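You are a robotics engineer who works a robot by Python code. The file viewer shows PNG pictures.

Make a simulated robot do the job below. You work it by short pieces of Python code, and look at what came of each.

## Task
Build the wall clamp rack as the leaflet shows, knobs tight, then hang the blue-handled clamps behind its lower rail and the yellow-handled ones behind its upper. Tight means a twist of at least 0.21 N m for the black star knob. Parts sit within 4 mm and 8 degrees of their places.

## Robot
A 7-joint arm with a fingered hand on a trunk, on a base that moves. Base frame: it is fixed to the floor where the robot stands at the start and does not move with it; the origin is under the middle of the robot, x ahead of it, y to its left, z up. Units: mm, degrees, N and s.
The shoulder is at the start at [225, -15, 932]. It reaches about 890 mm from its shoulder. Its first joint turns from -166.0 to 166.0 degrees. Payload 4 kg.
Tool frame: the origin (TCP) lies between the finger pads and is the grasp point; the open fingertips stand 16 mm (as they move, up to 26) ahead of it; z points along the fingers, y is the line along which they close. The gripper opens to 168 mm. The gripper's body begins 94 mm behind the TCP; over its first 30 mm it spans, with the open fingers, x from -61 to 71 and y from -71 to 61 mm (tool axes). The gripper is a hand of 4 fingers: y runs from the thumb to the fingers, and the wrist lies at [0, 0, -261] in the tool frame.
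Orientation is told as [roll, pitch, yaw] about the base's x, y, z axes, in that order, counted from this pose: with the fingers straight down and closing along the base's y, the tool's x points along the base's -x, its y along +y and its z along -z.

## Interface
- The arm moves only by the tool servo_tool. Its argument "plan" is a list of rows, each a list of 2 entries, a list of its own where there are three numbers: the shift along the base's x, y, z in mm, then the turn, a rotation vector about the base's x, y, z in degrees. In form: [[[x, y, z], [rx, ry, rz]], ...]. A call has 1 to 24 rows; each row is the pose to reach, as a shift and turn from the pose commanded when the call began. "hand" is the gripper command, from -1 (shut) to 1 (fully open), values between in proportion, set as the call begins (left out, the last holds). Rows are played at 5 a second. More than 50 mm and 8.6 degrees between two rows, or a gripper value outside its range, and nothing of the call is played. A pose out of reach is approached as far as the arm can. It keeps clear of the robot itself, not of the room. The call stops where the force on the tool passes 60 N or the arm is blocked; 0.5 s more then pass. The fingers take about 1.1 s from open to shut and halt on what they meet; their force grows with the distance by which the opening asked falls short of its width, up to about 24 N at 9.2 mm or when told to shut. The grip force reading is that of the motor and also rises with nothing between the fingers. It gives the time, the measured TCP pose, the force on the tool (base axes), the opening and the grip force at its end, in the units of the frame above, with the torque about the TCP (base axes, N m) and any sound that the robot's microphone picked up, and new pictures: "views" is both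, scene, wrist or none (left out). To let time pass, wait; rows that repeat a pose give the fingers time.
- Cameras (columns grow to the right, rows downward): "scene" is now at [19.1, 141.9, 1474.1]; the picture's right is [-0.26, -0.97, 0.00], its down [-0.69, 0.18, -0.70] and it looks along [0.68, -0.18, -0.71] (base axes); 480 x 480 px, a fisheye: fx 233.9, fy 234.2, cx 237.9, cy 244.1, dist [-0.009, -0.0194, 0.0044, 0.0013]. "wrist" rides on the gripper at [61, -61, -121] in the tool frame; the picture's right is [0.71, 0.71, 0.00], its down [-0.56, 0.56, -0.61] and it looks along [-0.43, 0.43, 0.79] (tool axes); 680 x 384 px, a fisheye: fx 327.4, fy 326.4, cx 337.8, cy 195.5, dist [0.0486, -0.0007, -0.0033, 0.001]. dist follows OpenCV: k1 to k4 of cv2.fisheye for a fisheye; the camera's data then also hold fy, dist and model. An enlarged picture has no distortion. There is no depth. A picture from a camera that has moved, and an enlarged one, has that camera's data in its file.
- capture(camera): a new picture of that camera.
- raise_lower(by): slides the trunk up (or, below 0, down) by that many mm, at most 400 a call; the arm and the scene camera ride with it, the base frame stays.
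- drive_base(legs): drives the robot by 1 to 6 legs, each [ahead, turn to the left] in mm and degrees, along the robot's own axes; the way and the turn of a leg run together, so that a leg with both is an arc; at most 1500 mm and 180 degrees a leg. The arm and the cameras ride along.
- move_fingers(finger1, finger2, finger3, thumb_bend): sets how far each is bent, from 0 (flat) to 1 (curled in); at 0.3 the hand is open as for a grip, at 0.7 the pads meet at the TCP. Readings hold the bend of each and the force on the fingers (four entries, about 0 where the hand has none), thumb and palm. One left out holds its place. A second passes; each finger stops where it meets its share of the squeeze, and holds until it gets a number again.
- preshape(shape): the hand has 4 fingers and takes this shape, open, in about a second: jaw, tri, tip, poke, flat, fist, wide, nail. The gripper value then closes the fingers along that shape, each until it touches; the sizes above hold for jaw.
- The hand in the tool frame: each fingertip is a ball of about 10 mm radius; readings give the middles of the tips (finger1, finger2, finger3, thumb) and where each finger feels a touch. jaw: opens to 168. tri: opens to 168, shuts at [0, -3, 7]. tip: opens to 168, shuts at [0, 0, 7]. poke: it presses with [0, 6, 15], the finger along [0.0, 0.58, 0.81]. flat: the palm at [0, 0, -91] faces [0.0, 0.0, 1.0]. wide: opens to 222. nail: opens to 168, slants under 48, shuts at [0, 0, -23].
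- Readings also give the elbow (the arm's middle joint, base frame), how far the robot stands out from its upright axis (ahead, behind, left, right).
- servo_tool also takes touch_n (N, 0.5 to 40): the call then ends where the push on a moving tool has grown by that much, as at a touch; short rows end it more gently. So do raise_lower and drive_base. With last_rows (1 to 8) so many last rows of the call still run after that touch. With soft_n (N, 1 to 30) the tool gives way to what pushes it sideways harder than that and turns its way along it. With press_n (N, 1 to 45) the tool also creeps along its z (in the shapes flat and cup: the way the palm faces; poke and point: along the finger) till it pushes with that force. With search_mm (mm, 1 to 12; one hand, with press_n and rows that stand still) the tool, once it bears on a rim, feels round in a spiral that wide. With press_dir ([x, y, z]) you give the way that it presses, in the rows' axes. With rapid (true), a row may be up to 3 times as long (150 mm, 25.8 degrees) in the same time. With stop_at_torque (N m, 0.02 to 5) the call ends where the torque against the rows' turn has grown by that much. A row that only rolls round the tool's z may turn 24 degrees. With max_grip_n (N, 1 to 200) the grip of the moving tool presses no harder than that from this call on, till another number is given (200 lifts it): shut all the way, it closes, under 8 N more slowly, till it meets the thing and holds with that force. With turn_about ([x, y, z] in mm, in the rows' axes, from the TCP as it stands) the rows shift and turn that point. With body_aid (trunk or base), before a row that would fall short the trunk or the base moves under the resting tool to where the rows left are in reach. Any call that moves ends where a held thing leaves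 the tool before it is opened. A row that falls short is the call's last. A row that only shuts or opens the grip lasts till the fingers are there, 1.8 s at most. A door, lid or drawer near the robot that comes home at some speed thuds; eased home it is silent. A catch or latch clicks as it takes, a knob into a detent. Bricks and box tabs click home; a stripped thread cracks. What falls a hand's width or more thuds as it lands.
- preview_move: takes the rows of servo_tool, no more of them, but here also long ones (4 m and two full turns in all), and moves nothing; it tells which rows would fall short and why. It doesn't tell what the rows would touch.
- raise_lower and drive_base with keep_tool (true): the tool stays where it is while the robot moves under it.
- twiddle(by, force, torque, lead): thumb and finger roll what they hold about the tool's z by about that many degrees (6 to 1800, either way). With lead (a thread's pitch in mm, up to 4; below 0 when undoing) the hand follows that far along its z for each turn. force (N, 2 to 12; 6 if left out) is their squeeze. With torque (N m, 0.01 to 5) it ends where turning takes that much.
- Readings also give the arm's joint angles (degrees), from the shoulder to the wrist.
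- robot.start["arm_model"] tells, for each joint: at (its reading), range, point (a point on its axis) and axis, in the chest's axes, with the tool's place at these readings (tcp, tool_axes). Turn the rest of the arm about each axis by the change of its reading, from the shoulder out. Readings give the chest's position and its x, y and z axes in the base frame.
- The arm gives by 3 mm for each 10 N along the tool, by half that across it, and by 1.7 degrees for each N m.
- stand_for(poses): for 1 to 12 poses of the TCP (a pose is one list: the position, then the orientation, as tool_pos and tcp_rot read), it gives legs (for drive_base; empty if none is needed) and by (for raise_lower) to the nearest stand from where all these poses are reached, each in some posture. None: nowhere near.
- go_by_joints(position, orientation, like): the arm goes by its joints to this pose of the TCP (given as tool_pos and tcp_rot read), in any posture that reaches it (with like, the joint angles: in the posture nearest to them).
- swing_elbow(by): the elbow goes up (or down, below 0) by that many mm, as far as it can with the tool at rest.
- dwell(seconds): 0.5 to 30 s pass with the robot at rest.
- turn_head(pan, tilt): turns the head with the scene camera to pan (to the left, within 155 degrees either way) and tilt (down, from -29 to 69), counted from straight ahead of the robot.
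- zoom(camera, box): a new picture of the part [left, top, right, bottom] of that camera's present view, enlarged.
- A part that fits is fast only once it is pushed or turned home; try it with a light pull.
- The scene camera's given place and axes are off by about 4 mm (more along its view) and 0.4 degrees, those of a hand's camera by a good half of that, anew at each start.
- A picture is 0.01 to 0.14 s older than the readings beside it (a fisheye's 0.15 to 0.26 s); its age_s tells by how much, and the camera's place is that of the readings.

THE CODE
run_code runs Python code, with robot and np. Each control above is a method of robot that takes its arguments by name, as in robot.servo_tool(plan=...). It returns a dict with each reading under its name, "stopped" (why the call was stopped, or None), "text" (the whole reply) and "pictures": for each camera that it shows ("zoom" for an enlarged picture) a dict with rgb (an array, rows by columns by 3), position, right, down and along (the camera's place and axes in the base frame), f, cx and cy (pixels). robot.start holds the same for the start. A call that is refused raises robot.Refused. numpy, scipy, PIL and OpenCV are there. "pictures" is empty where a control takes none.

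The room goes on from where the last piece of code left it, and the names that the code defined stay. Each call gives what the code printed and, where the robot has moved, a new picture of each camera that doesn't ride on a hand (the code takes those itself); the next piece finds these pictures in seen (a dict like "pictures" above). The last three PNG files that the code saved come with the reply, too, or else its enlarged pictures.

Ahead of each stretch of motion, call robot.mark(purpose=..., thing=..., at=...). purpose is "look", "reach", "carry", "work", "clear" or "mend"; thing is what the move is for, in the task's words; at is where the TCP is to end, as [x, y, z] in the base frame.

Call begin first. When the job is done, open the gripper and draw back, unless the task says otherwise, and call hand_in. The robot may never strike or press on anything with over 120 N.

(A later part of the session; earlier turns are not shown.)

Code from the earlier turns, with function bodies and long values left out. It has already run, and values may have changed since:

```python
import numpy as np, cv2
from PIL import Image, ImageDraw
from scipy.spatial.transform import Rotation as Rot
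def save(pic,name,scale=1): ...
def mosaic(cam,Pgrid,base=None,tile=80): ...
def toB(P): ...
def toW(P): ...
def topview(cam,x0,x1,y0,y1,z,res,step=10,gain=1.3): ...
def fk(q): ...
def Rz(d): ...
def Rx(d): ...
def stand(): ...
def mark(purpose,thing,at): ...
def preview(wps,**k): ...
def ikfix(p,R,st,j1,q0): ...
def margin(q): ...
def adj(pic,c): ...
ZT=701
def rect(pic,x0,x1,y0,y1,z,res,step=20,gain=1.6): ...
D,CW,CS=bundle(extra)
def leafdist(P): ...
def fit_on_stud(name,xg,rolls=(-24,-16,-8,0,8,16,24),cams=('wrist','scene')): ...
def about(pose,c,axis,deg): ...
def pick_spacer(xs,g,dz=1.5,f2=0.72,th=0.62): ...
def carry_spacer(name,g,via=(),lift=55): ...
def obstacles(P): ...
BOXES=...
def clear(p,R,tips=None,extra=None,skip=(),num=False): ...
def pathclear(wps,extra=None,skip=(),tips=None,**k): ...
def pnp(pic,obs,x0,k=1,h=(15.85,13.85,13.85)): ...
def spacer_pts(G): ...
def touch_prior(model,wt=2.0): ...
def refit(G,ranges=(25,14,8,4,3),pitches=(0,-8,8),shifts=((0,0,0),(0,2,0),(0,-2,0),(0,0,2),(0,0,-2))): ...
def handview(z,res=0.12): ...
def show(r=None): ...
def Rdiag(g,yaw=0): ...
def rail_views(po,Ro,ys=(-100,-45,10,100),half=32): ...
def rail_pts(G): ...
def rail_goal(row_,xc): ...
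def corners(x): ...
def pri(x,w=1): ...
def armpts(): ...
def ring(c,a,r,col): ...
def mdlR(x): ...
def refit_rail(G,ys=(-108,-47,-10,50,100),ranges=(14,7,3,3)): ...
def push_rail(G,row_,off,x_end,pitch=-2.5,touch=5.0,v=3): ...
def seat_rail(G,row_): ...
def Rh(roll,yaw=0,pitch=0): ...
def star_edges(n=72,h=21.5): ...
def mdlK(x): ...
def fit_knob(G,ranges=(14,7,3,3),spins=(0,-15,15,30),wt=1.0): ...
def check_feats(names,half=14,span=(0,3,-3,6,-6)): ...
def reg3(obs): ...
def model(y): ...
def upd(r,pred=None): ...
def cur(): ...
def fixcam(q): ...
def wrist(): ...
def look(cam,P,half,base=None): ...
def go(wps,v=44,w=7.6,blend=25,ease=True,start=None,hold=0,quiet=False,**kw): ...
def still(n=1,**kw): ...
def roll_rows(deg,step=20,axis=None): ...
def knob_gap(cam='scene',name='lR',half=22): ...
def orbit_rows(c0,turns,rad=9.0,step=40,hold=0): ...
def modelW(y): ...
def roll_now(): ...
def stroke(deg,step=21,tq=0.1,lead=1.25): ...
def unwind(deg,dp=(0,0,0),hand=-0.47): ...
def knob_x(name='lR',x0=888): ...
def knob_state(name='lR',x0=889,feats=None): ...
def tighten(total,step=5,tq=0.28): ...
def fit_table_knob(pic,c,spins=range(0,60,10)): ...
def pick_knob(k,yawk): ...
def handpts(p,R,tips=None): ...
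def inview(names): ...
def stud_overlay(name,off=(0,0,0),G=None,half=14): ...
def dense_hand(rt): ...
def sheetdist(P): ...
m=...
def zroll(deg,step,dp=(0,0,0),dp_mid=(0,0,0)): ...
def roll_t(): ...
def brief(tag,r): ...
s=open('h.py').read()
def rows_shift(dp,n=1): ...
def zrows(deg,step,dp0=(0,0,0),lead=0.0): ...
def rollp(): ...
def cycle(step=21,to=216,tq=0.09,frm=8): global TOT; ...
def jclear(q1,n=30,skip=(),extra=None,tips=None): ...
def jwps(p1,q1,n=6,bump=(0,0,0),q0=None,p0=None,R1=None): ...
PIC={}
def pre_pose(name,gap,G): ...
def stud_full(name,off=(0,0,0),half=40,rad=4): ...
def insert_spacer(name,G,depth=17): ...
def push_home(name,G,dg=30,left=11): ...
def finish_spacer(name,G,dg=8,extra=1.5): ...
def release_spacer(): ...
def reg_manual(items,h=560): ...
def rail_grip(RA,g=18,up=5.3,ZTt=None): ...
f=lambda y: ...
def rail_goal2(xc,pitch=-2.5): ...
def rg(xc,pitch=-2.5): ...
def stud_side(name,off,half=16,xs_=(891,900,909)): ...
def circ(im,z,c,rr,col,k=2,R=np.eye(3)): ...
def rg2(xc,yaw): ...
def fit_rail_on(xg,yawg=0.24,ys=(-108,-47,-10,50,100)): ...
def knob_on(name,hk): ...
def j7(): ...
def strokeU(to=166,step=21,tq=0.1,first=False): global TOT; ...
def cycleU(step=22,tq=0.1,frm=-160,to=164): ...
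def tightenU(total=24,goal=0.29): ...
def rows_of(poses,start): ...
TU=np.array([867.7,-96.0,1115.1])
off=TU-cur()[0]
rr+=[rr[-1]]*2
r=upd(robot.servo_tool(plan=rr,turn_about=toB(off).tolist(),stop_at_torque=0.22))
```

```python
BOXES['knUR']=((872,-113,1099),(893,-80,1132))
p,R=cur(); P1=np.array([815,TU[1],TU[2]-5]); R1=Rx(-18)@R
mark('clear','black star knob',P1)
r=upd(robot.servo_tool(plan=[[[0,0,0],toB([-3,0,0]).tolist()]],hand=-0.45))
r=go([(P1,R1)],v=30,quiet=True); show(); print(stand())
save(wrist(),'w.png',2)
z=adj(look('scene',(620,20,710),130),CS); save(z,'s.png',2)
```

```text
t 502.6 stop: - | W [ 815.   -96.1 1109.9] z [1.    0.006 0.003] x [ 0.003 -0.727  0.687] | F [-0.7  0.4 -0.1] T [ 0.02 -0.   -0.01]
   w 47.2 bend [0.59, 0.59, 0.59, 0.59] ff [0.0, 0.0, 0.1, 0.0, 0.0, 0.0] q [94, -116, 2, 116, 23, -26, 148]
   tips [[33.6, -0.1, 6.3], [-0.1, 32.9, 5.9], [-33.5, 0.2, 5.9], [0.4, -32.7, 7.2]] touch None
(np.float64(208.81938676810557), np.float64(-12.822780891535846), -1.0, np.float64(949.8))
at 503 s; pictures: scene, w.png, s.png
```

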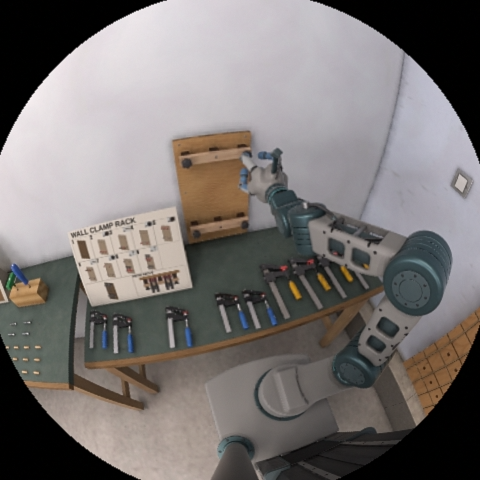

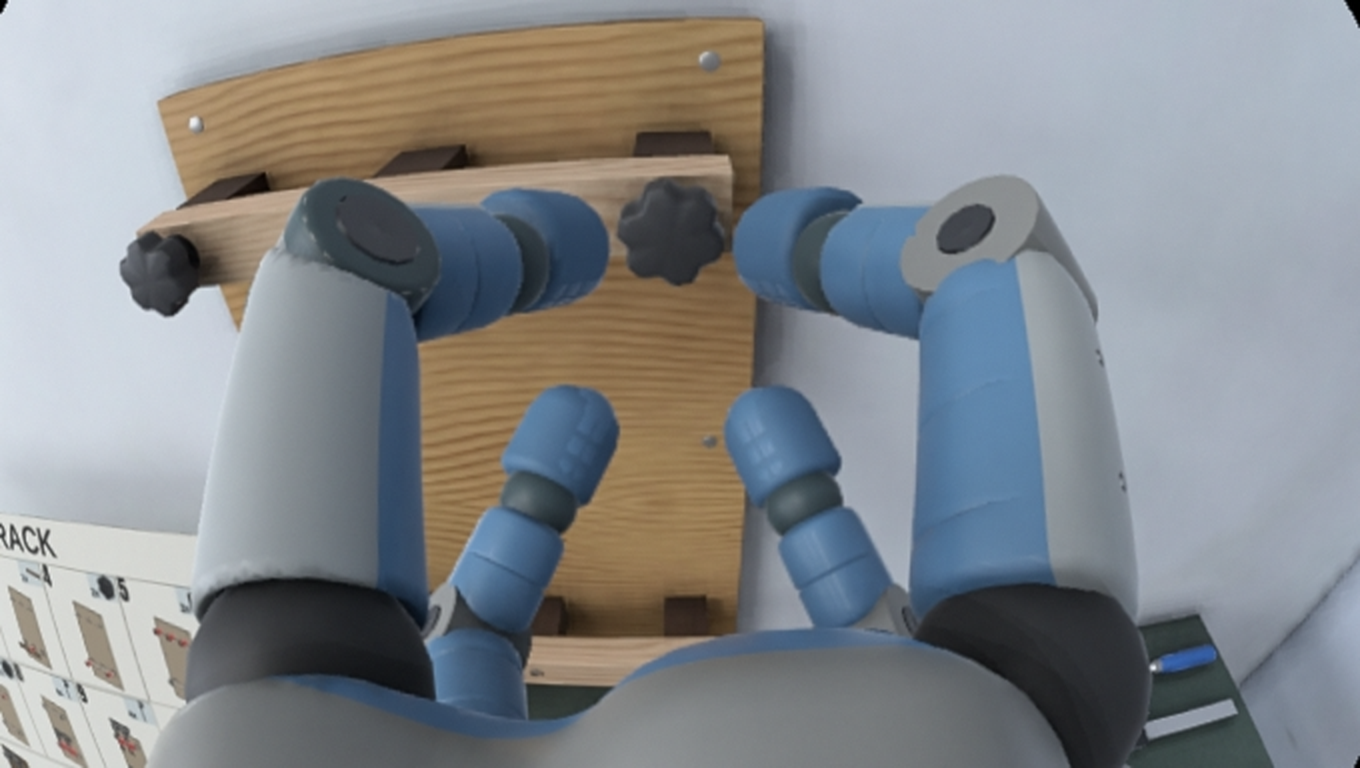

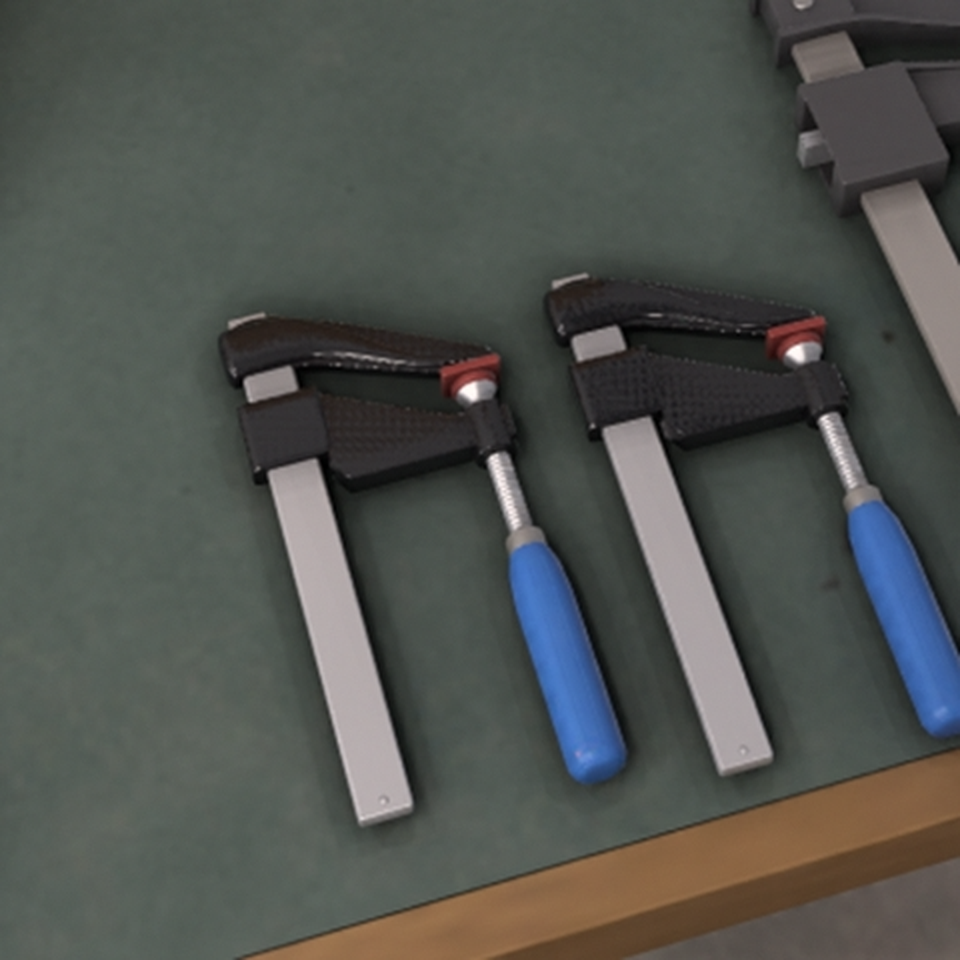

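```python
def leafview(y0,y1,s0,s1,res):
    ss=np.arange(s1,s0,-res); ys=np.arange(y1,y0,-res); S_,Y_=np.meshgrid(ss,ys,indexing='ij')
    P=np.stack([731+S_*0.479,Y_,701+S_*0.878],-1); return np.clip(mosaic('scene',toB(P),tile=50)*1.15,0,255).astype('u1')
Image.fromarray(leafview(140,420,0,215,0.2)).save('leaf.png')
Image.fromarray(topview('scene',490,700,-110,100,712,0.2,step=10,gain=1.6)).save('b45.png')
Image.fromarray(topview('scene',490,770,-350,-100,722,0.25,step=10,gain=1.6)).save('y12.png')
```

```text
at 503 s; pictures: leaf.png, b45.png, y12.png
```

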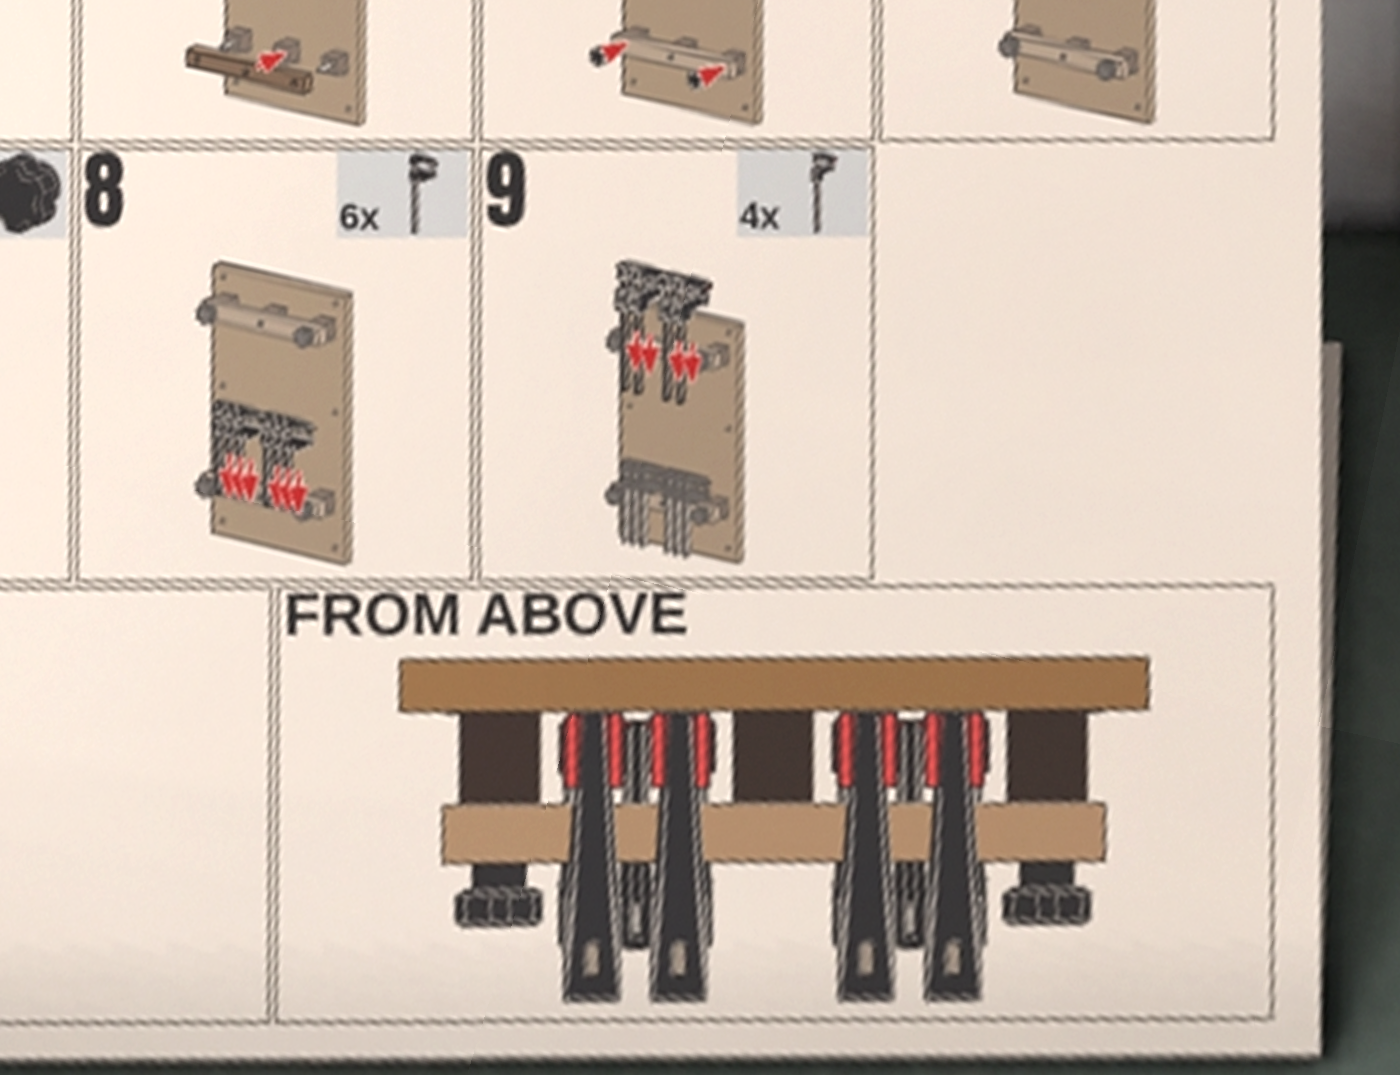

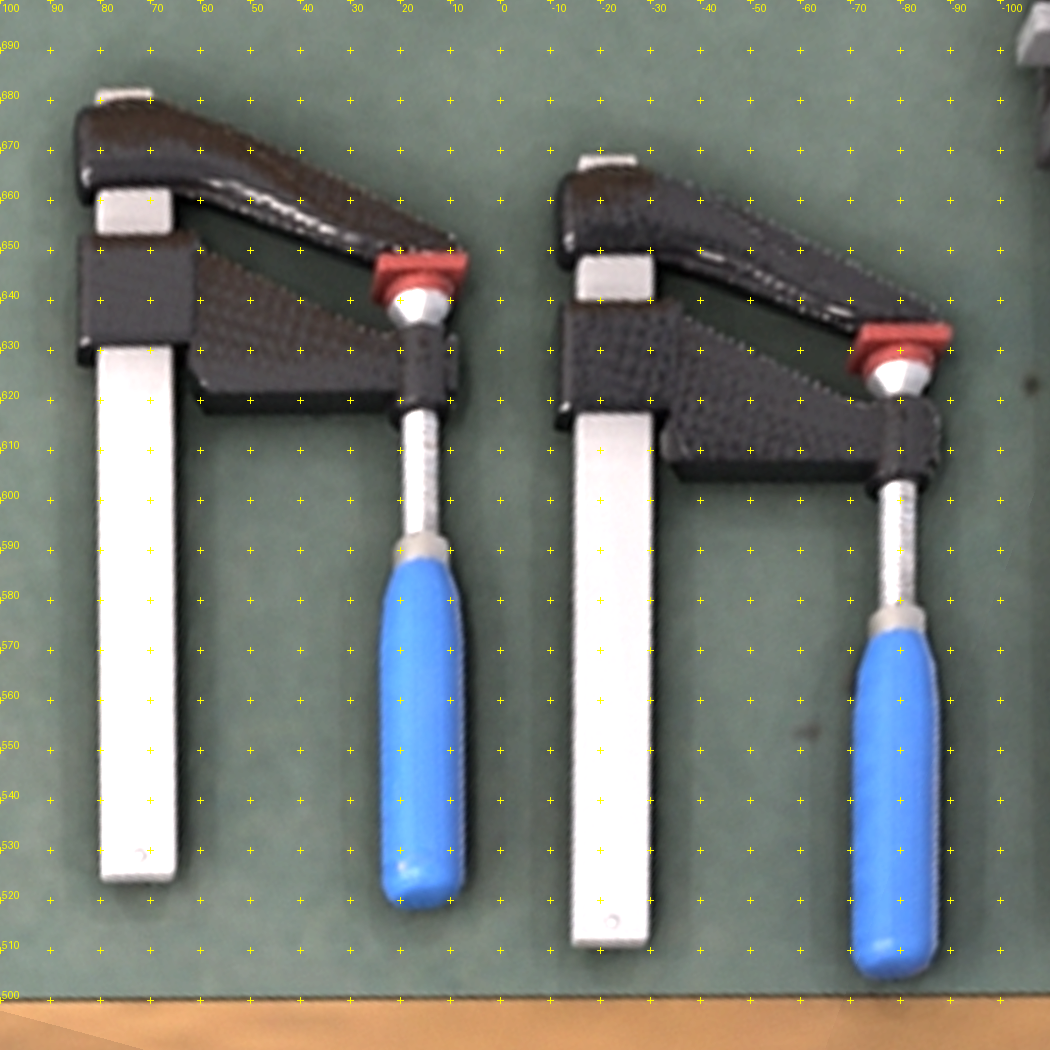

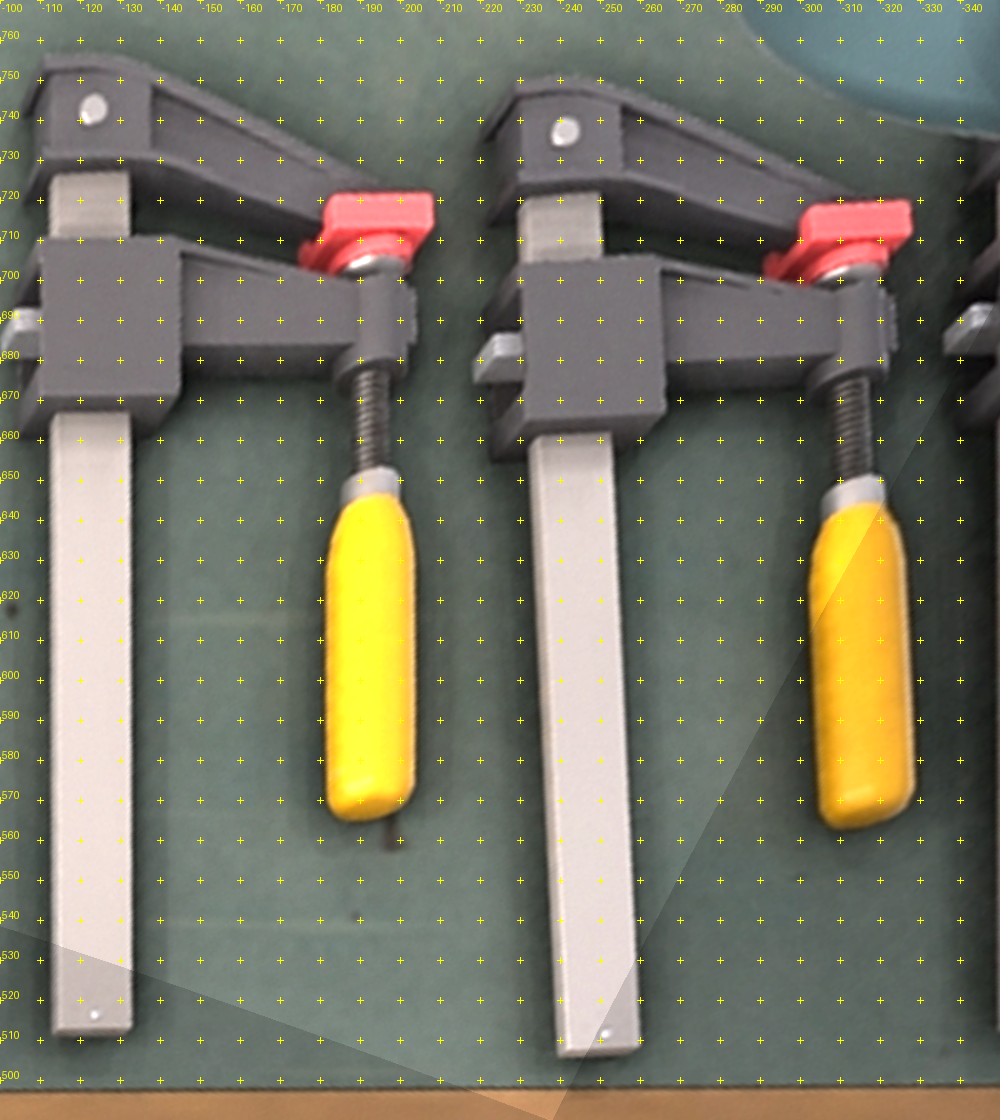

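```python
def Ctab(x,y,psi,h):
    return np.array([x,y,ZT+h]),Rz(psi)@np.array([[1,0,0],[0,-1,0],[0,0,-1.]]).T
RHUNG=Rz(D['dyaw'])@np.array([[0,0,1],[1,0,0],[0,1,0.]]).T
def graspC(Tb,Fb,alpha):
    """tool pose in the clamp's frame from the two ball centres"""
    Tb,Fb=np.array(Tb,float),np.array(Fb,float); y=(Fb-Tb)/np.linalg.norm(Fb-Tb)
    a=np.radians(alpha); z=np.array([0,np.sin(a),np.cos(a)]); z-=y*(z@y); z/=np.linalg.norm(z)
    return (Tb+Fb)/2-7*z,np.array([np.cross(y,z),y,z]).T
def toolC(C,g): return C[0]+C[1]@g[0],C[1]@g[1]
gB=graspC((-62,4,-12.5),(6.5,-1,-4.5),45)
def hungB(y,lift=0): return np.array([875,y,834.6+61+lift]),RHUNG
def hungY(y,lift=0): return np.array([860,y,1130+72+lift]),RHUNG
gY=graspC((-91.5,13,-11),(7.5,2,-4),45)
def seeds(p,R,st,j1):
    w=Rz(st[2]).T@(np.array(p)-261*R[:,2]-[st[0],st[1],st[3]])
    sh=np.array([60+166*np.cos(np.radians(j1)),-166*np.sin(np.radians(j1))]); d=w[:2]-sh
    hd=-np.degrees(np.arctan2(d[1],d[0])); j2=(hd-j1+180)%360-180
    q=np.array([j1,j2,35,100,0,0,0.]); Rf=fk(q)[1]; zt=Rf.T@(Rz(st[2]).T@R[:,2]); best=None
    for j5 in (-50,0,50):
        for j6 in (-60,0,60):
            for j7 in (-120,0,120):
                q[4:]=j5,j6,j7; e=np.trace(fk(q)[1].T@Rz(st[2]).T@R)
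                if best is None or e>best[0]: best=(e,q.copy())
    return best[1]
def fam2(p,R,st,js):
    out=[]
    for j1 in js:
        q=ikfix(p,R,st,j1,seeds(p,R,st,j1))
        if q is not None: q[6]=(q[6]+180)%360-180
        out.append(q)
    return out
def fstr(p,R,st,js): return ' '.join('%4s'%('-' if q is None else int(margin(q))) for q in fam2(p,R,st,js))
def pivot_pose(C,piv,t,Rend=RHUNG):
    Q=Rot.from_rotvec(t*Rot.from_matrix(Rend@C[1].T).as_rotvec()).as_matrix(); c=C[0]+C[1]@piv
    return c+Q@(C[0]-c),Q@C[1]
CL={'B1':(705,556,0),'B2':(678,455,0),'B3':(666,252,-2),'B4':(680,70,0),'B5':(667,-25,0),'B6':(843,-418,90)}
js=range(20,161,20)
print('j1         ',' '.join('%4d'%j for j in js))
for st_ in [(170,140,90,980),(209,140,90,980)]:
    print(st_)
    for n in ['B1','B2','B3']:
        C=Ctab(*CL[n],8)
        print(n,'pick    ',fstr(*toolC(C,gB),st_,js))
        for t_ in (0.5,): print('   piv %.1f '%t_,fstr(*toolC(pivot_pose(C,[-160,30,0],t_),gB),st_,js))
    for y_ in (66,27):
        for l_ in (110,0): print('hang %3d %3d'%(y_,l_),fstr(*toolC(hungB(y_,l_),gB),st_,js))
```

```text
j1            20   40   60   80  100  120  140  160
(170, 140, 90, 980)
B1 pick        -    -    -    -    -    -    -    -
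   piv 0.5    20   19   25   34   30   20    -    -
B2 pick        -    -    -    -    -    -    -    -
   piv 0.5    -1   -5    0   10   25   19    3  -10
B3 pick       23   29   32   32   24    -    -    -
   piv 0.5   -10  -23  -31  -33  -21   -8    4    0
hang  66 110    -    -    -    -   -9   -3    2    4
hang  66   0    -    -    -    -   -9   -3    1    4
hang  27 110    -    -    -    -    -   -6    0    -
hang  27   0    -    -    -    -    -   -6    0    -
(209, 140, 90, 980)
B1 pick        -    -    -    -    -    -    -    -
   piv 0.5    14   14   22   32   28   15    -    -
B2 pick        -    -    -    -    -    -    -    -
   piv 0.5    -8  -10   -3    8   23   13   -1  -15
B3 pick       29   33   32   35   34   12    -    -
   piv 0.5   -18  -31  -40    -  -24  -11    0   -8
hang  66 110    -    -    -    -  -11   -6    0    4
hang  66   0    -    -    -    -  -10   -5   -1    4
hang  27 110    -    -    -    -  -16   -9   -3    2
hang  27   0    -    -    -    -    -   -8   -3    2
at 503 s; pictures: none, as the robot has not moved
```

```python
st_=(170,140,90,980)
for nm,pose in [('hang66',toolC(hungB(66),gB)),('B3',toolC(Ctab(*CL['B3'],8),gB)),('B3 piv',toolC(pivot_pose(Ctab(*CL['B3'],8),[-160,30,0],0.5),gB))]:
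    print(nm,pose[0],pose[1][:,2],'wrist',pose[0]-261*pose[1][:,2])
    for q in fam2(*pose,st_,js):
        if q is not None: print('   ',q.round(0).tolist())
for al in (45,58):
  g=graspC((-62,4,-12.5),(6.5,-1,-4.5),al); print('alpha',al)
  for ya in (-150,-50,50,150):
    for cz in (900,1000):
      print(ya,cz,'hang 66',fstr(*toolC(hungB(66),g),(170,ya-60,90,cz),js),'| hang -68',fstr(*toolC(hungB(-68),g),(170,ya-60,90,cz),js))
```

```text
hang66 [871.6  52.6 868.1] [ 0.7  0.7 -0. ] wrist [ 687.1 -131.9  876. ]
    [100.0, 40.0, 88.0, 33.0, -93.0, 4.0, -39.0]
    [120.0, 13.0, 78.0, 57.0, -88.0, 0.0, -52.0]
    [140.0, -14.0, 78.0, 54.0, -82.0, -5.0, -49.0]
    [160.0, -41.0, 92.0, 22.0, -75.0, -5.0, -30.0]
B3 [638.6 256.4 722.4] [-0.1 -0.7 -0.7] wrist [653.  441.3 906.1]
    [20.0, 50.0, 61.0, 81.0, 61.0, 42.0, -26.0]
    [40.0, 24.0, 53.0, 97.0, 55.0, 41.0, -13.0]
    [60.0, -4.0, 50.0, 104.0, 52.0, 45.0, -3.0]
    [80.0, -32.0, 51.0, 101.0, 52.0, 52.0, 2.0]
    [100.0, -59.0, 58.0, 87.0, 59.0, 61.0, -3.0]
B3 piv [568.1 283.4 817.4] [ 0.7 -0.  -0.7] wrist [ 390.   288.6 1008.1]
    [20.0, 101.0, -4.0, 158.0, -20.0, -12.0, -54.0]
    [40.0, 81.0, -18.0, 170.0, -20.0, -11.0, -54.0]
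    [60.0, 15.0, -36.0, 179.0, 11.0, -4.0, -14.0]
    [80.0, -77.0, -26.0, 181.0, 46.0, 17.0, 44.0]
    [100.0, -98.0, -9.0, 169.0, 45.0, 14.0, 49.0]
    [120.0, -112.0, 2.0, 155.0, 44.0, 12.0, 43.0]
    [140.0, -124.0, 11.0, 142.0, 42.0, 10.0, 34.0]
    [160.0, -136.0, 18.0, 130.0, 40.0, 9.0, 25.0]
alpha 45
-150 900 hang 66   11    9    9   11   18   30   24    4 | hang -68    -    0    0    1    5   11   20    4
-150 1000 hang 66   11    7    5    5    9   21   24    4 | hang -68    -    -    0    0    1    6   15    4
-50 900 hang 66    -    2    2    3    7   15   24    4 | hang -68    -    -   -7   -4    0    4   10    4
-50 1000 hang 66    -    1    0    1    3    9   19    4 | hang -68    -    -    -   -4   -1    2    8    4
50 900 hang 66    -    -   -4   -2    1    6   13    4 | hang -68    -    -    -    -   -7   -2    3    4
50 1000 hang 66    -    -   -4   -2    0    3   10    4 | hang -68    -    -    -    -   -7   -2    2    4
150 900 hang 66    -    -    -  -10   -5    0    6    4 | hang -68    -    -    -    -    -    -    -    -
150 1000 hang 66    -    -    -    -   -4    0    4    4 | hang -68    -    -    -    -    -    -    -    -
alpha 58
-150 900 hang 66   20   15   14   18   27   36   24    4 | hang -68   12    7    5    4    8   18   24    4
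-150 1000 hang 66   16    9    3    1   10   42   24    4 | hang -68   11    5    1   -1   -1    5   22    4
-50 900 hang 66   13    9    6    6   11   25   24    4 | hang -68    -    2    1    1    3    8   18    4
-50 1000 hang 66   12    5    1   -1   -1    9   24    4 | hang -68    -    2    0   -1   -1    1   10    4
50 900 hang 66    -    4    2    2    4   10   22    4 | hang -68    -    -   -3   -2    0    3   10    4
50 1000 hang 66    -    3    0    0   -1    2   12    4 | hang -68    -    -    -   -3   -1    1    6    4
150 900 hang 66    -    -   -1   -1    0    5   12    4 | hang -68    -    -    -    -   -4    0    5    4
150 1000 hang 66    -    -   -2   -2   -1    1    7    4 | hang -68    -    -    -    -   -4    0    4    4
at 503 s; pictures: none, as the robot has not moved
```

```python
import time
t0=time.time()
def bestm(pose,st,js=(30,55,80,105,130,150)):
    b=(-99,None)
    for q in fam2(*pose,st,js):
        if q is not None:
            m=min(margin(np.r_[0,q[1:]]),q[3]-15+10)
            if m>b[0]: b=(m,q)
    return b
g45=graspC((-62,4,-12.5),(6.5,-1,-4.5),48)
YA=(-350,-250,-150,-50,50,150,250,350)
print(' '*26,' '.join('%4d'%y for y in YA))
for xa,cz in ((90,800),(90,900),(150,800),(150,900)):
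    print('X',xa,'chest',cz)
    C4=Ctab(*CL['B4'],8)
    for nm,pose in [('hang 66',toolC(hungB(66),g45)),('hang -68',toolC(hungB(-68),g45)),('B4 pick',toolC(C4,g45)),('B4 piv.5',toolC(pivot_pose(C4,[-160,30,0],0.5),g45))]:
        print('   %-22s'%nm,' '.join('%4s'%('-' if (m:=bestm(pose,(xa,ya-60,90,cz))[0])<-50 else int(m)) for ya in YA))
print(time.time()-t0)
```

```text
-350 -250 -150  -50   50  150  250  350
X 90 chest 800
   hang 66                  61   56   51   43   31   13    -    -
   hang -68                 54   46   39   27    -    -    -    -
   B4 pick                   -    -    -    -    -    3   14   21
   B4 piv.5                 26   38   25   27   24   28   33   31
X 90 chest 900
   hang 66                  57   52   47   41   29   12    -    -
   hang -68                 56   41   36   25    9    -    -    -
   B4 pick                   -    -    -    -    5   18   25   30
   B4 piv.5                 37   30   32   29   23   19   20   29
X 150 chest 800
   hang 66                  65   67   56   41   27   15    0    -
   hang -68                 62   51   35   22   12    -    -    -
   B4 pick                   -    -    -    -    0   12   22   29
   B4 piv.5                 20   29   16   15   17   15   21   21
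X 150 chest 900
   hang 66                  63   65   53   35   22   13    6    -
   hang -68                 58   46   30   19   10    -    -    -
   B4 pick                   -    -    -    0   18   25   29   35
   B4 piv.5                 33   26   27   17   12    9   13   19
19.177977561950684
at 503 s; pictures: none, as the robot has not moved
```

```python
def Pick(C,g,back=0,up=0):
    p,R=toolC(C,g); return p-back*R[:,2]+[0,0,up],R
gB=graspC((-62,4,-12.5),(6.5,-1,-4.5),45)
C4=Ctab(*CL['B4'],8); A=Pick(C4,gB,55,25); print(A[0],A[1][:,2])
jsn=range(-100,101,20)
print('now ',fstr(*A,stand(),jsn))
for xa,ya in ((130,47),(130,80),(150,47)):
    st_=(xa,ya-60,90,950); print(xa,ya)
    for nm,pose in [('A',A),('pick',toolC(C4,gB)),('piv',toolC(pivot_pose(C4,[-160,30,0],0.5),gB)),('piv.7',toolC(pivot_pose(C4,[-160,30,0],0.7),gB)),('hang',toolC(hungB(66),gB)),('hang up',toolC(hungB(66,115),gB))]:
        print('  %-8s'%nm,fstr(*pose,st_,js))
for q in fam2(*A,stand(),jsn):
    if q is not None: print(q.round(0).tolist())
```

```text
[654.1 112.5 786.1] [-0.  -0.7 -0.7]
now     4   17   23   26   25   14    -    -    -    -    -
130 47
  A           -    7    9    1    -    -    -    -
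  pick       12   22   24   22   11    -    -    -
  piv         4   -8  -18  -22  -18   -6    6    4
  piv.7      -5   -4  -19  -34    -    -  -23  -10
  hang        -    -    -    0    3    9   16    4
  hang up     -    -    -    1    6   12   20    4
130 80
  A           -   13   14   10  -12    -    -    -
  pick       16   24   26   25   19    -    -    -
  piv         8   -4  -16  -22  -21  -11    0    4
  piv.7      -7    2  -11  -25  -41    -  -26  -14
  hang        -    -    -   -1    2    7   14    4
  hang up     -    -    -   -1    3    9   17    4
150 47
  A           1   12   14    7    -    -    -    -
  pick       18   25   27   26   18    -    -    -
  piv         0  -12  -22  -26  -21   -9    3    4
  piv.7     -10   -7  -20  -35    -  -41  -28  -14
  hang        -    -   -3    0    2    7   14    4
  hang up     -    -   -3    0    4   11   19    4
[-100.0, 70.0, 55.0, 71.0, 80.0, 52.0, -45.0]
[-80.0, 47.0, 40.0, 98.0, 66.0, 51.0, -25.0]
[-60.0, 19.0, 33.0, 112.0, 61.0, 53.0, -12.0]
[-40.0, -10.0, 30.0, 117.0, 58.0, 58.0, -2.0]
[-20.0, -39.0, 32.0, 113.0, 58.0, 66.0, 3.0]
[0.0, -66.0, 41.0, 98.0, 70.0, 73.0, -5.0]
at 503 s; pictures: none, as the robot has not moved
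```

```python
q1=ikfix(*A,stand(),-30,[-30,-25,31,115,58,62,0]); print(q1)
for bump in [(30,0,0),(60,0,20)]:
    wps=jwps(A[0],q1,n=6,bump=bump,R1=A[1])
    pathclear(wps); pv=preview(wps)
```

```text
[-30.  -24.7  30.1 115.9  57.2  61.9   1.4]
clear: knUR 40@0.0 table 47@1.0 uR 47@0.1 leaf 48@1.0 railU 60@0.0
28 rows; every row is in reach
fingertips at the last pose, as now bent (base frame): [[625.0, 220.0, 759.0], [665.0, 204.0, 778.0], [640.0, 175.0, 805.0], [602.0, 190.0, 785.0]]
clear: knUR 26@0.2 uR 37@0.1 railU 45@0.2 table 47@1.0 leaf 48@1.0
28 rows; every row is in reach
fingertips at the last pose, as now bent (base frame): [[625.0, 220.0, 759.0], [665.0, 204.0, 778.0], [640.0, 175.0, 805.0], [602.0, 190.0, 785.0]]
at 503 s; pictures: scene
```

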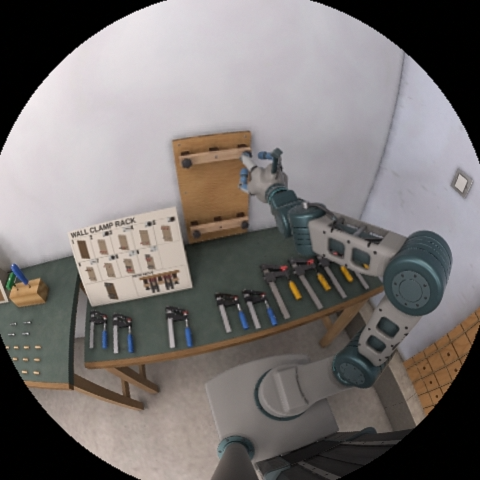

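```python
def bend(r_): return float(0.3+(94-r_)/210)
mark('reach','blue-handled clamp',toolC(C4,gB)[0])
r=upd(robot.move_fingers(finger1=1.0,finger2=bend(44),finger3=bend(48),thumb_bend=bend(44)))
wps=jwps(A[0],q1,n=6,bump=(20,0,0),R1=A[1])
r=go(wps,hold=1); print(stand())
w=wrist(); save(w,'w.png',2)
```

```text
t 510.4 stop: - | W [654.4 112.7 786.4] z [-0.039 -0.709 -0.704] x [-0.131  0.702 -0.7  ] | F [-0.7 -0.   0.3] T [ 0.03  0.01 -0.03]
   w 62.8 bend [1.0, 0.53, 0.51, 0.53] ff [0.1, 0.1, 0.1, 0.1, 0.1, 0.0] q [1, -67, 42, 96, 71, 74, -6]
   tips [[-23.5, -0.3, -53.0], [-0.7, 44.7, 6.1], [-49.4, 0.0, 6.2], [-0.8, -44.8, 6.5]] touch None
   err [0.2 0.2 0.3] deg [ 0.   0.3 -0.4]
(np.float64(207.59238181250632), np.float64(-13.662101354133297), -1.0, np.float64(952.9))
at 510 s; pictures: scene, w.png
```

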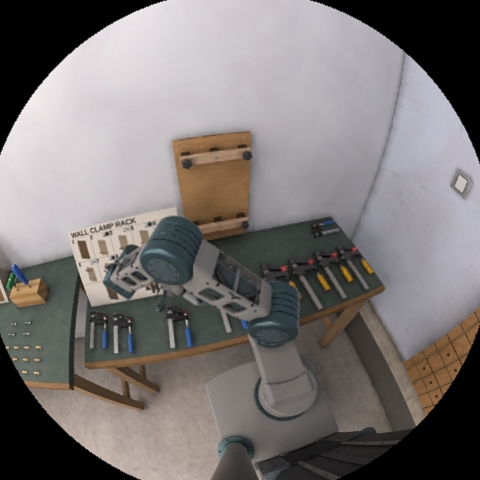

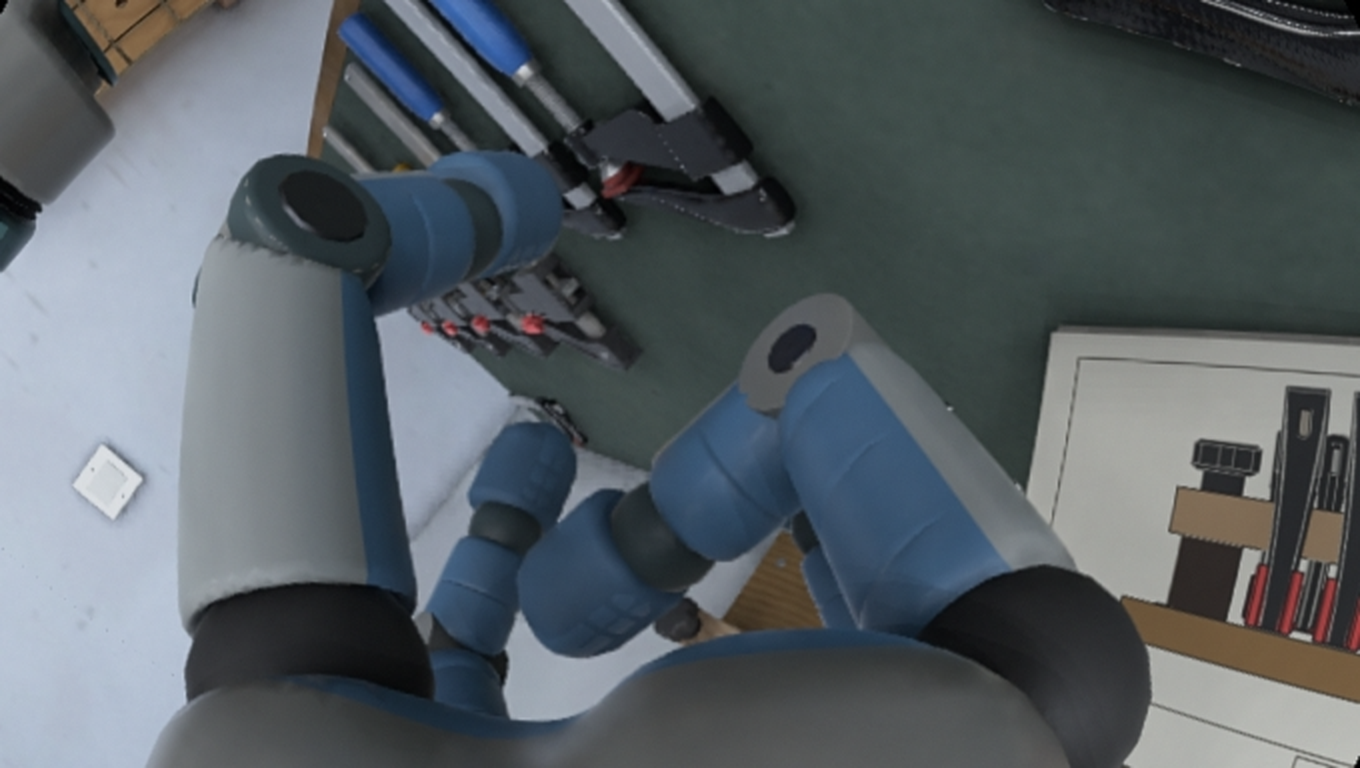

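```python
zh=adj(look('wrist',(650,55,712),52),CW); PIC['B4_z']=zh
Image.fromarray(cv2.resize(np.clip(zh['rgb']*1.5,0,255).astype('u1'),None,fx=2,fy=2,interpolation=cv2.INTER_CUBIC)).save('w.png')
Image.fromarray(np.hstack([rect(zh,590,700,0,100,z_,0.15,step=10,gain=1.7) for z_ in (711.5,716)])).save('t.png')
jsn=range(-40,141,20); print(' '*10,' '.join('%4d'%j for j in jsn))
for nm,pose in [('hang 66',toolC(hungB(66),gB)),('hang up',toolC(hungB(66,115),gB)),('hang 46',toolC(hungB(46),gB)),('hang -68',toolC(hungB(-68),gB))]:
    print('  %-8s'%nm,fstr(*pose,stand(),jsn))
```

```text
-40  -20    0   20   40   60   80  100  120  140
  hang 66    -5   -4   -4   -4    0    8   19   27   17    -
  hang up    -7   -5   -2    2   10   20   28   32   17    -
  hang 46    -7   -5   -4   -4   -1    7   17   24   20    -
  hang -68  -18  -12   -8   -5   -2    1    7   13    -    -
at 510 s; pictures: w.png, t.png
```

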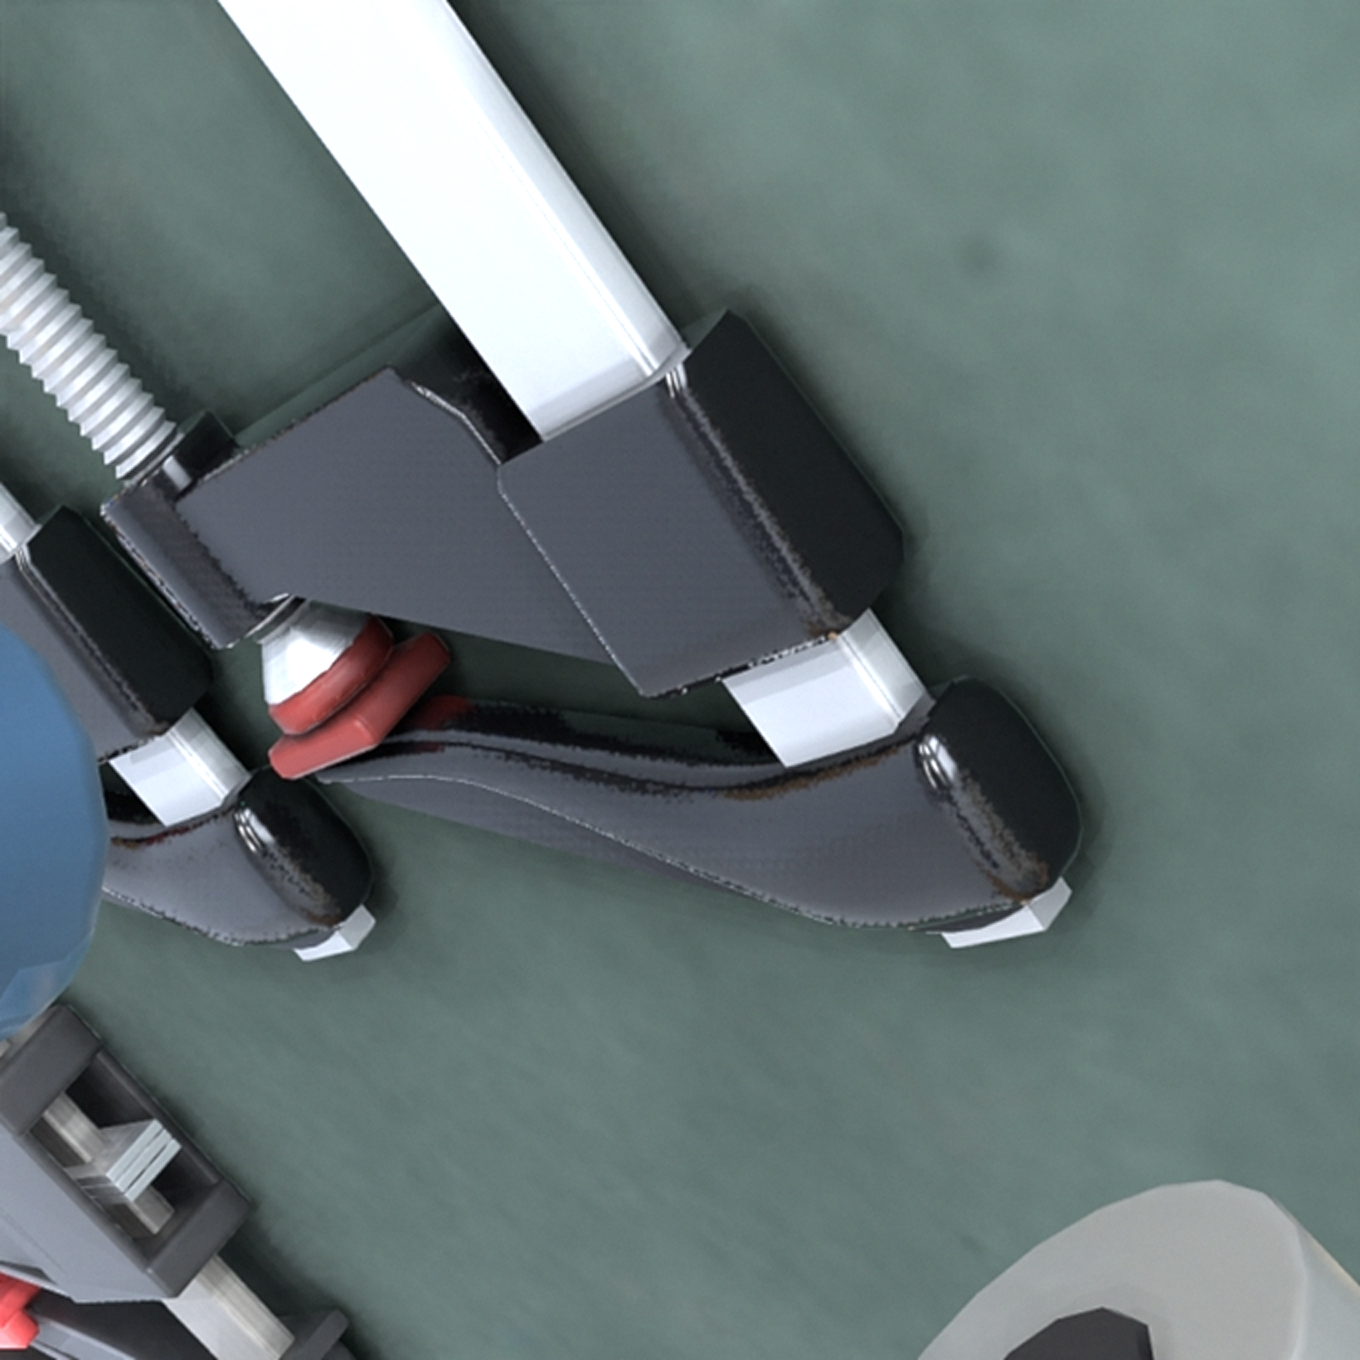

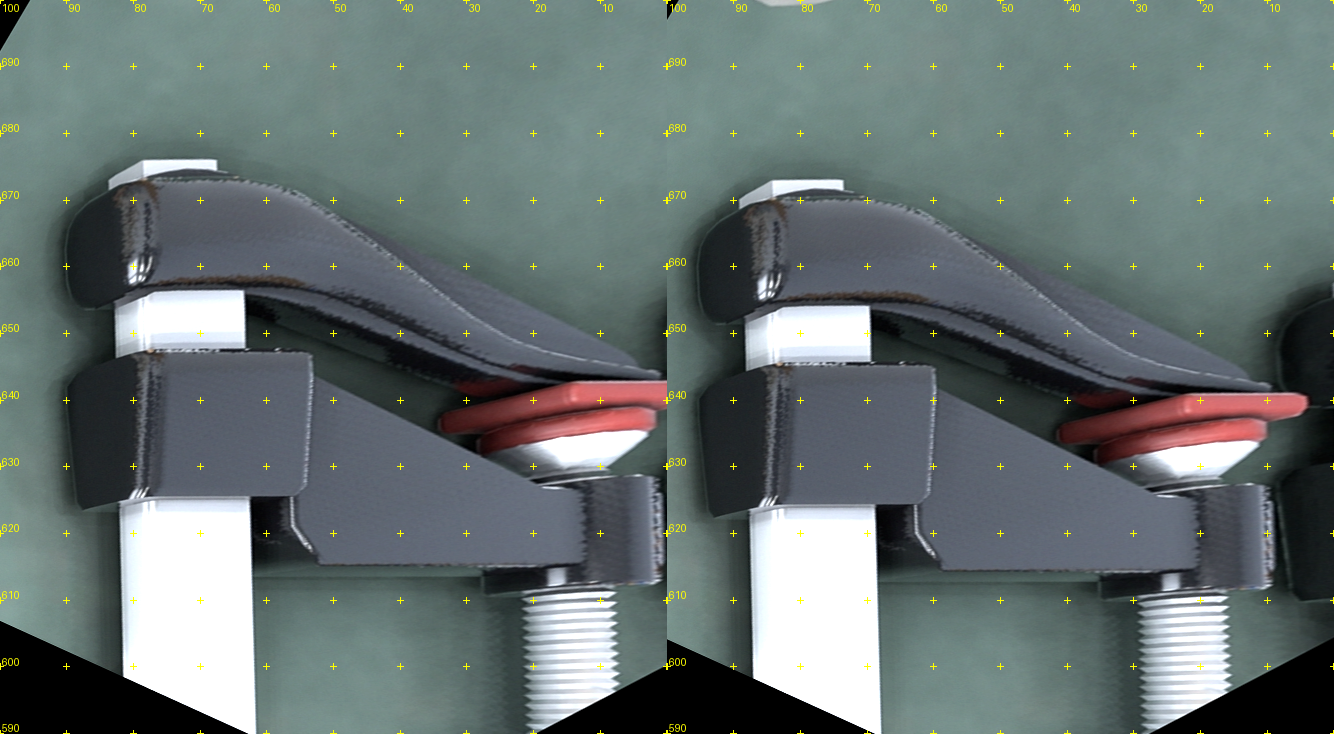

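```python
i=s.find('def box_edges'); j=s.find('def edgefit'); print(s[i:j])
print(toW(zh['position']))
zc=adj(look('scene',toW(zh['position']),70),CS); save(zc,'s.png',2)
```

```text
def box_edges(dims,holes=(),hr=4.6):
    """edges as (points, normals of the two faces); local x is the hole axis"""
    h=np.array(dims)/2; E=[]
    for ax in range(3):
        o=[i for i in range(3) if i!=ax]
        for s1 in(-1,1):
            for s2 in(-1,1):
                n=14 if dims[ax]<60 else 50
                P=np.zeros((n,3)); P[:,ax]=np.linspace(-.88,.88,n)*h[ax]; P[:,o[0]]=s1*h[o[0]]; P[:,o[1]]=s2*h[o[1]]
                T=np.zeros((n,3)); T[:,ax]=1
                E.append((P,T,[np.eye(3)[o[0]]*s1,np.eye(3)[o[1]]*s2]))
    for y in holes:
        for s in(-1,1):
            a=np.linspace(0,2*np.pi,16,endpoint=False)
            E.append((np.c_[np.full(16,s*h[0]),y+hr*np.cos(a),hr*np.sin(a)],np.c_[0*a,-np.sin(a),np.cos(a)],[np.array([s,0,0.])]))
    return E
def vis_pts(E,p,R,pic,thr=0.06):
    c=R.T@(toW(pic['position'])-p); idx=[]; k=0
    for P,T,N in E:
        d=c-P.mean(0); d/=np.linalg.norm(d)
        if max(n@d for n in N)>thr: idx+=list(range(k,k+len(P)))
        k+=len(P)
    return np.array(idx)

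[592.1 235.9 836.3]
at 510 s; pictures: s.png
```

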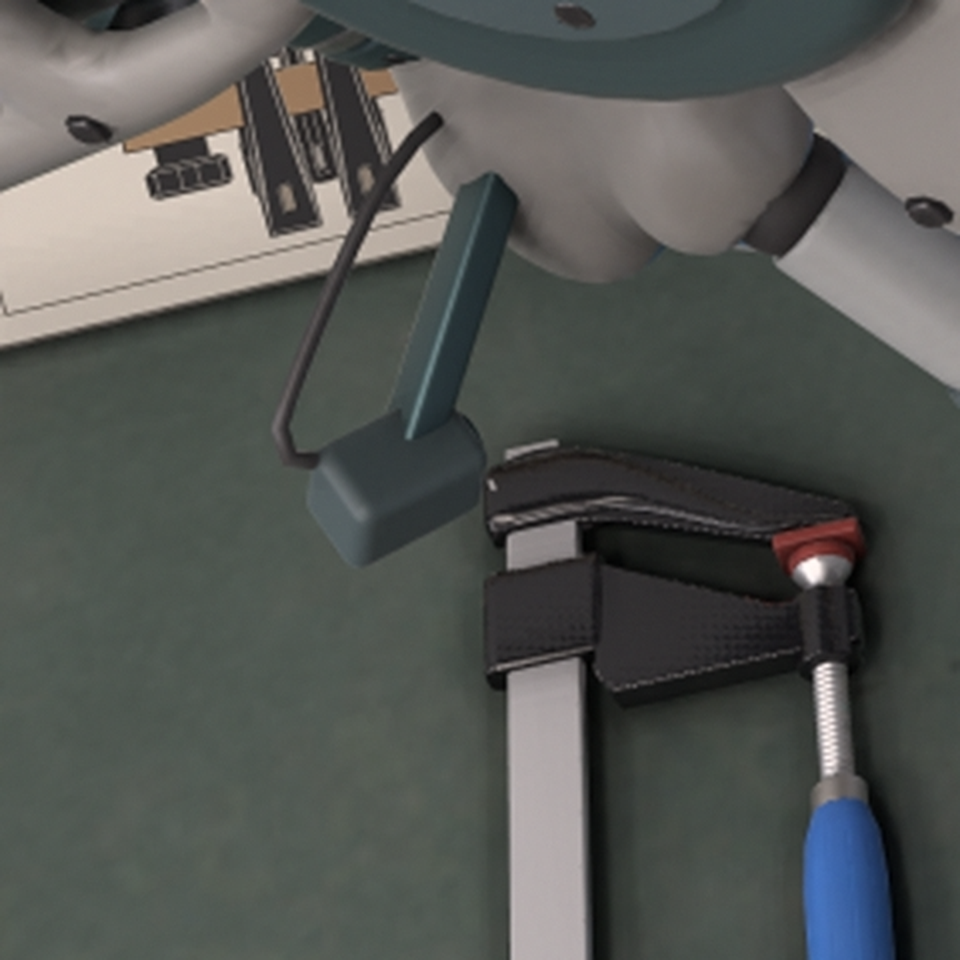

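```python
def CtabB(x,y,psi,h=5.3,roll=3.5):
    p,R=Ctab(x,y,psi,h); return p,R@Rx(-roll)
print(CtabB(0,0,0)[1])
def graspE(al,vb=3,vt=12):
    ut=-2.5-max(0,vt-7)*0.25
    return graspC((-158-9.3,vb,-4.9+vb*0.06),(ut+9.5,vt,-4.9+vt*0.06),al)
C4=CtabB(677.8,64.5,0.5); gE=graspE(39)
A=Pick(C4,gE,42,12); print(A[0],A[1][:,2],A[1][:,1])
r=upd(robot.move_fingers(finger2=0.3,finger3=0.83,thumb_bend=0.3))
r=go([A],v=30,hold=2)
w=wrist(); save(w,'w.png',2)
```

```text
[[ 1.   0.   0. ]
 [ 0.  -1.  -0.1]
 [ 0.   0.1 -1. ]]
[598.5  89.6 759.3] [-0.  -0.7 -0.7] [ 1. -0.  0.]
t 513.1 stop: - | W [598.2  89.  759.3] z [-0.029 -0.676 -0.736] x [ 0.028  0.736 -0.677] | F [ 0.3 -0.6  0.1] T [ 0.02 -0.01  0.02]
   w 98.0 bend [1.0, 0.3, 0.82, 0.3] ff [0.0, 0.0, 0.0, 0.0, 0.0, 0.0] q [21, -92, 39, 102, 50, 75, 28]
   tips [[-23.5, -0.3, -53.0], [0.3, 93.7, 7.2], [11.0, 0.6, -13.8], [-0.1, -92.9, 6.3]] touch None
    {'mean force': [-0.07, 0.37, -0.33]}
   err [-0.3 -0.6 -0. ] deg [-0.1  0.2  0.1]
at 513 s; pictures: scene, w.png
```

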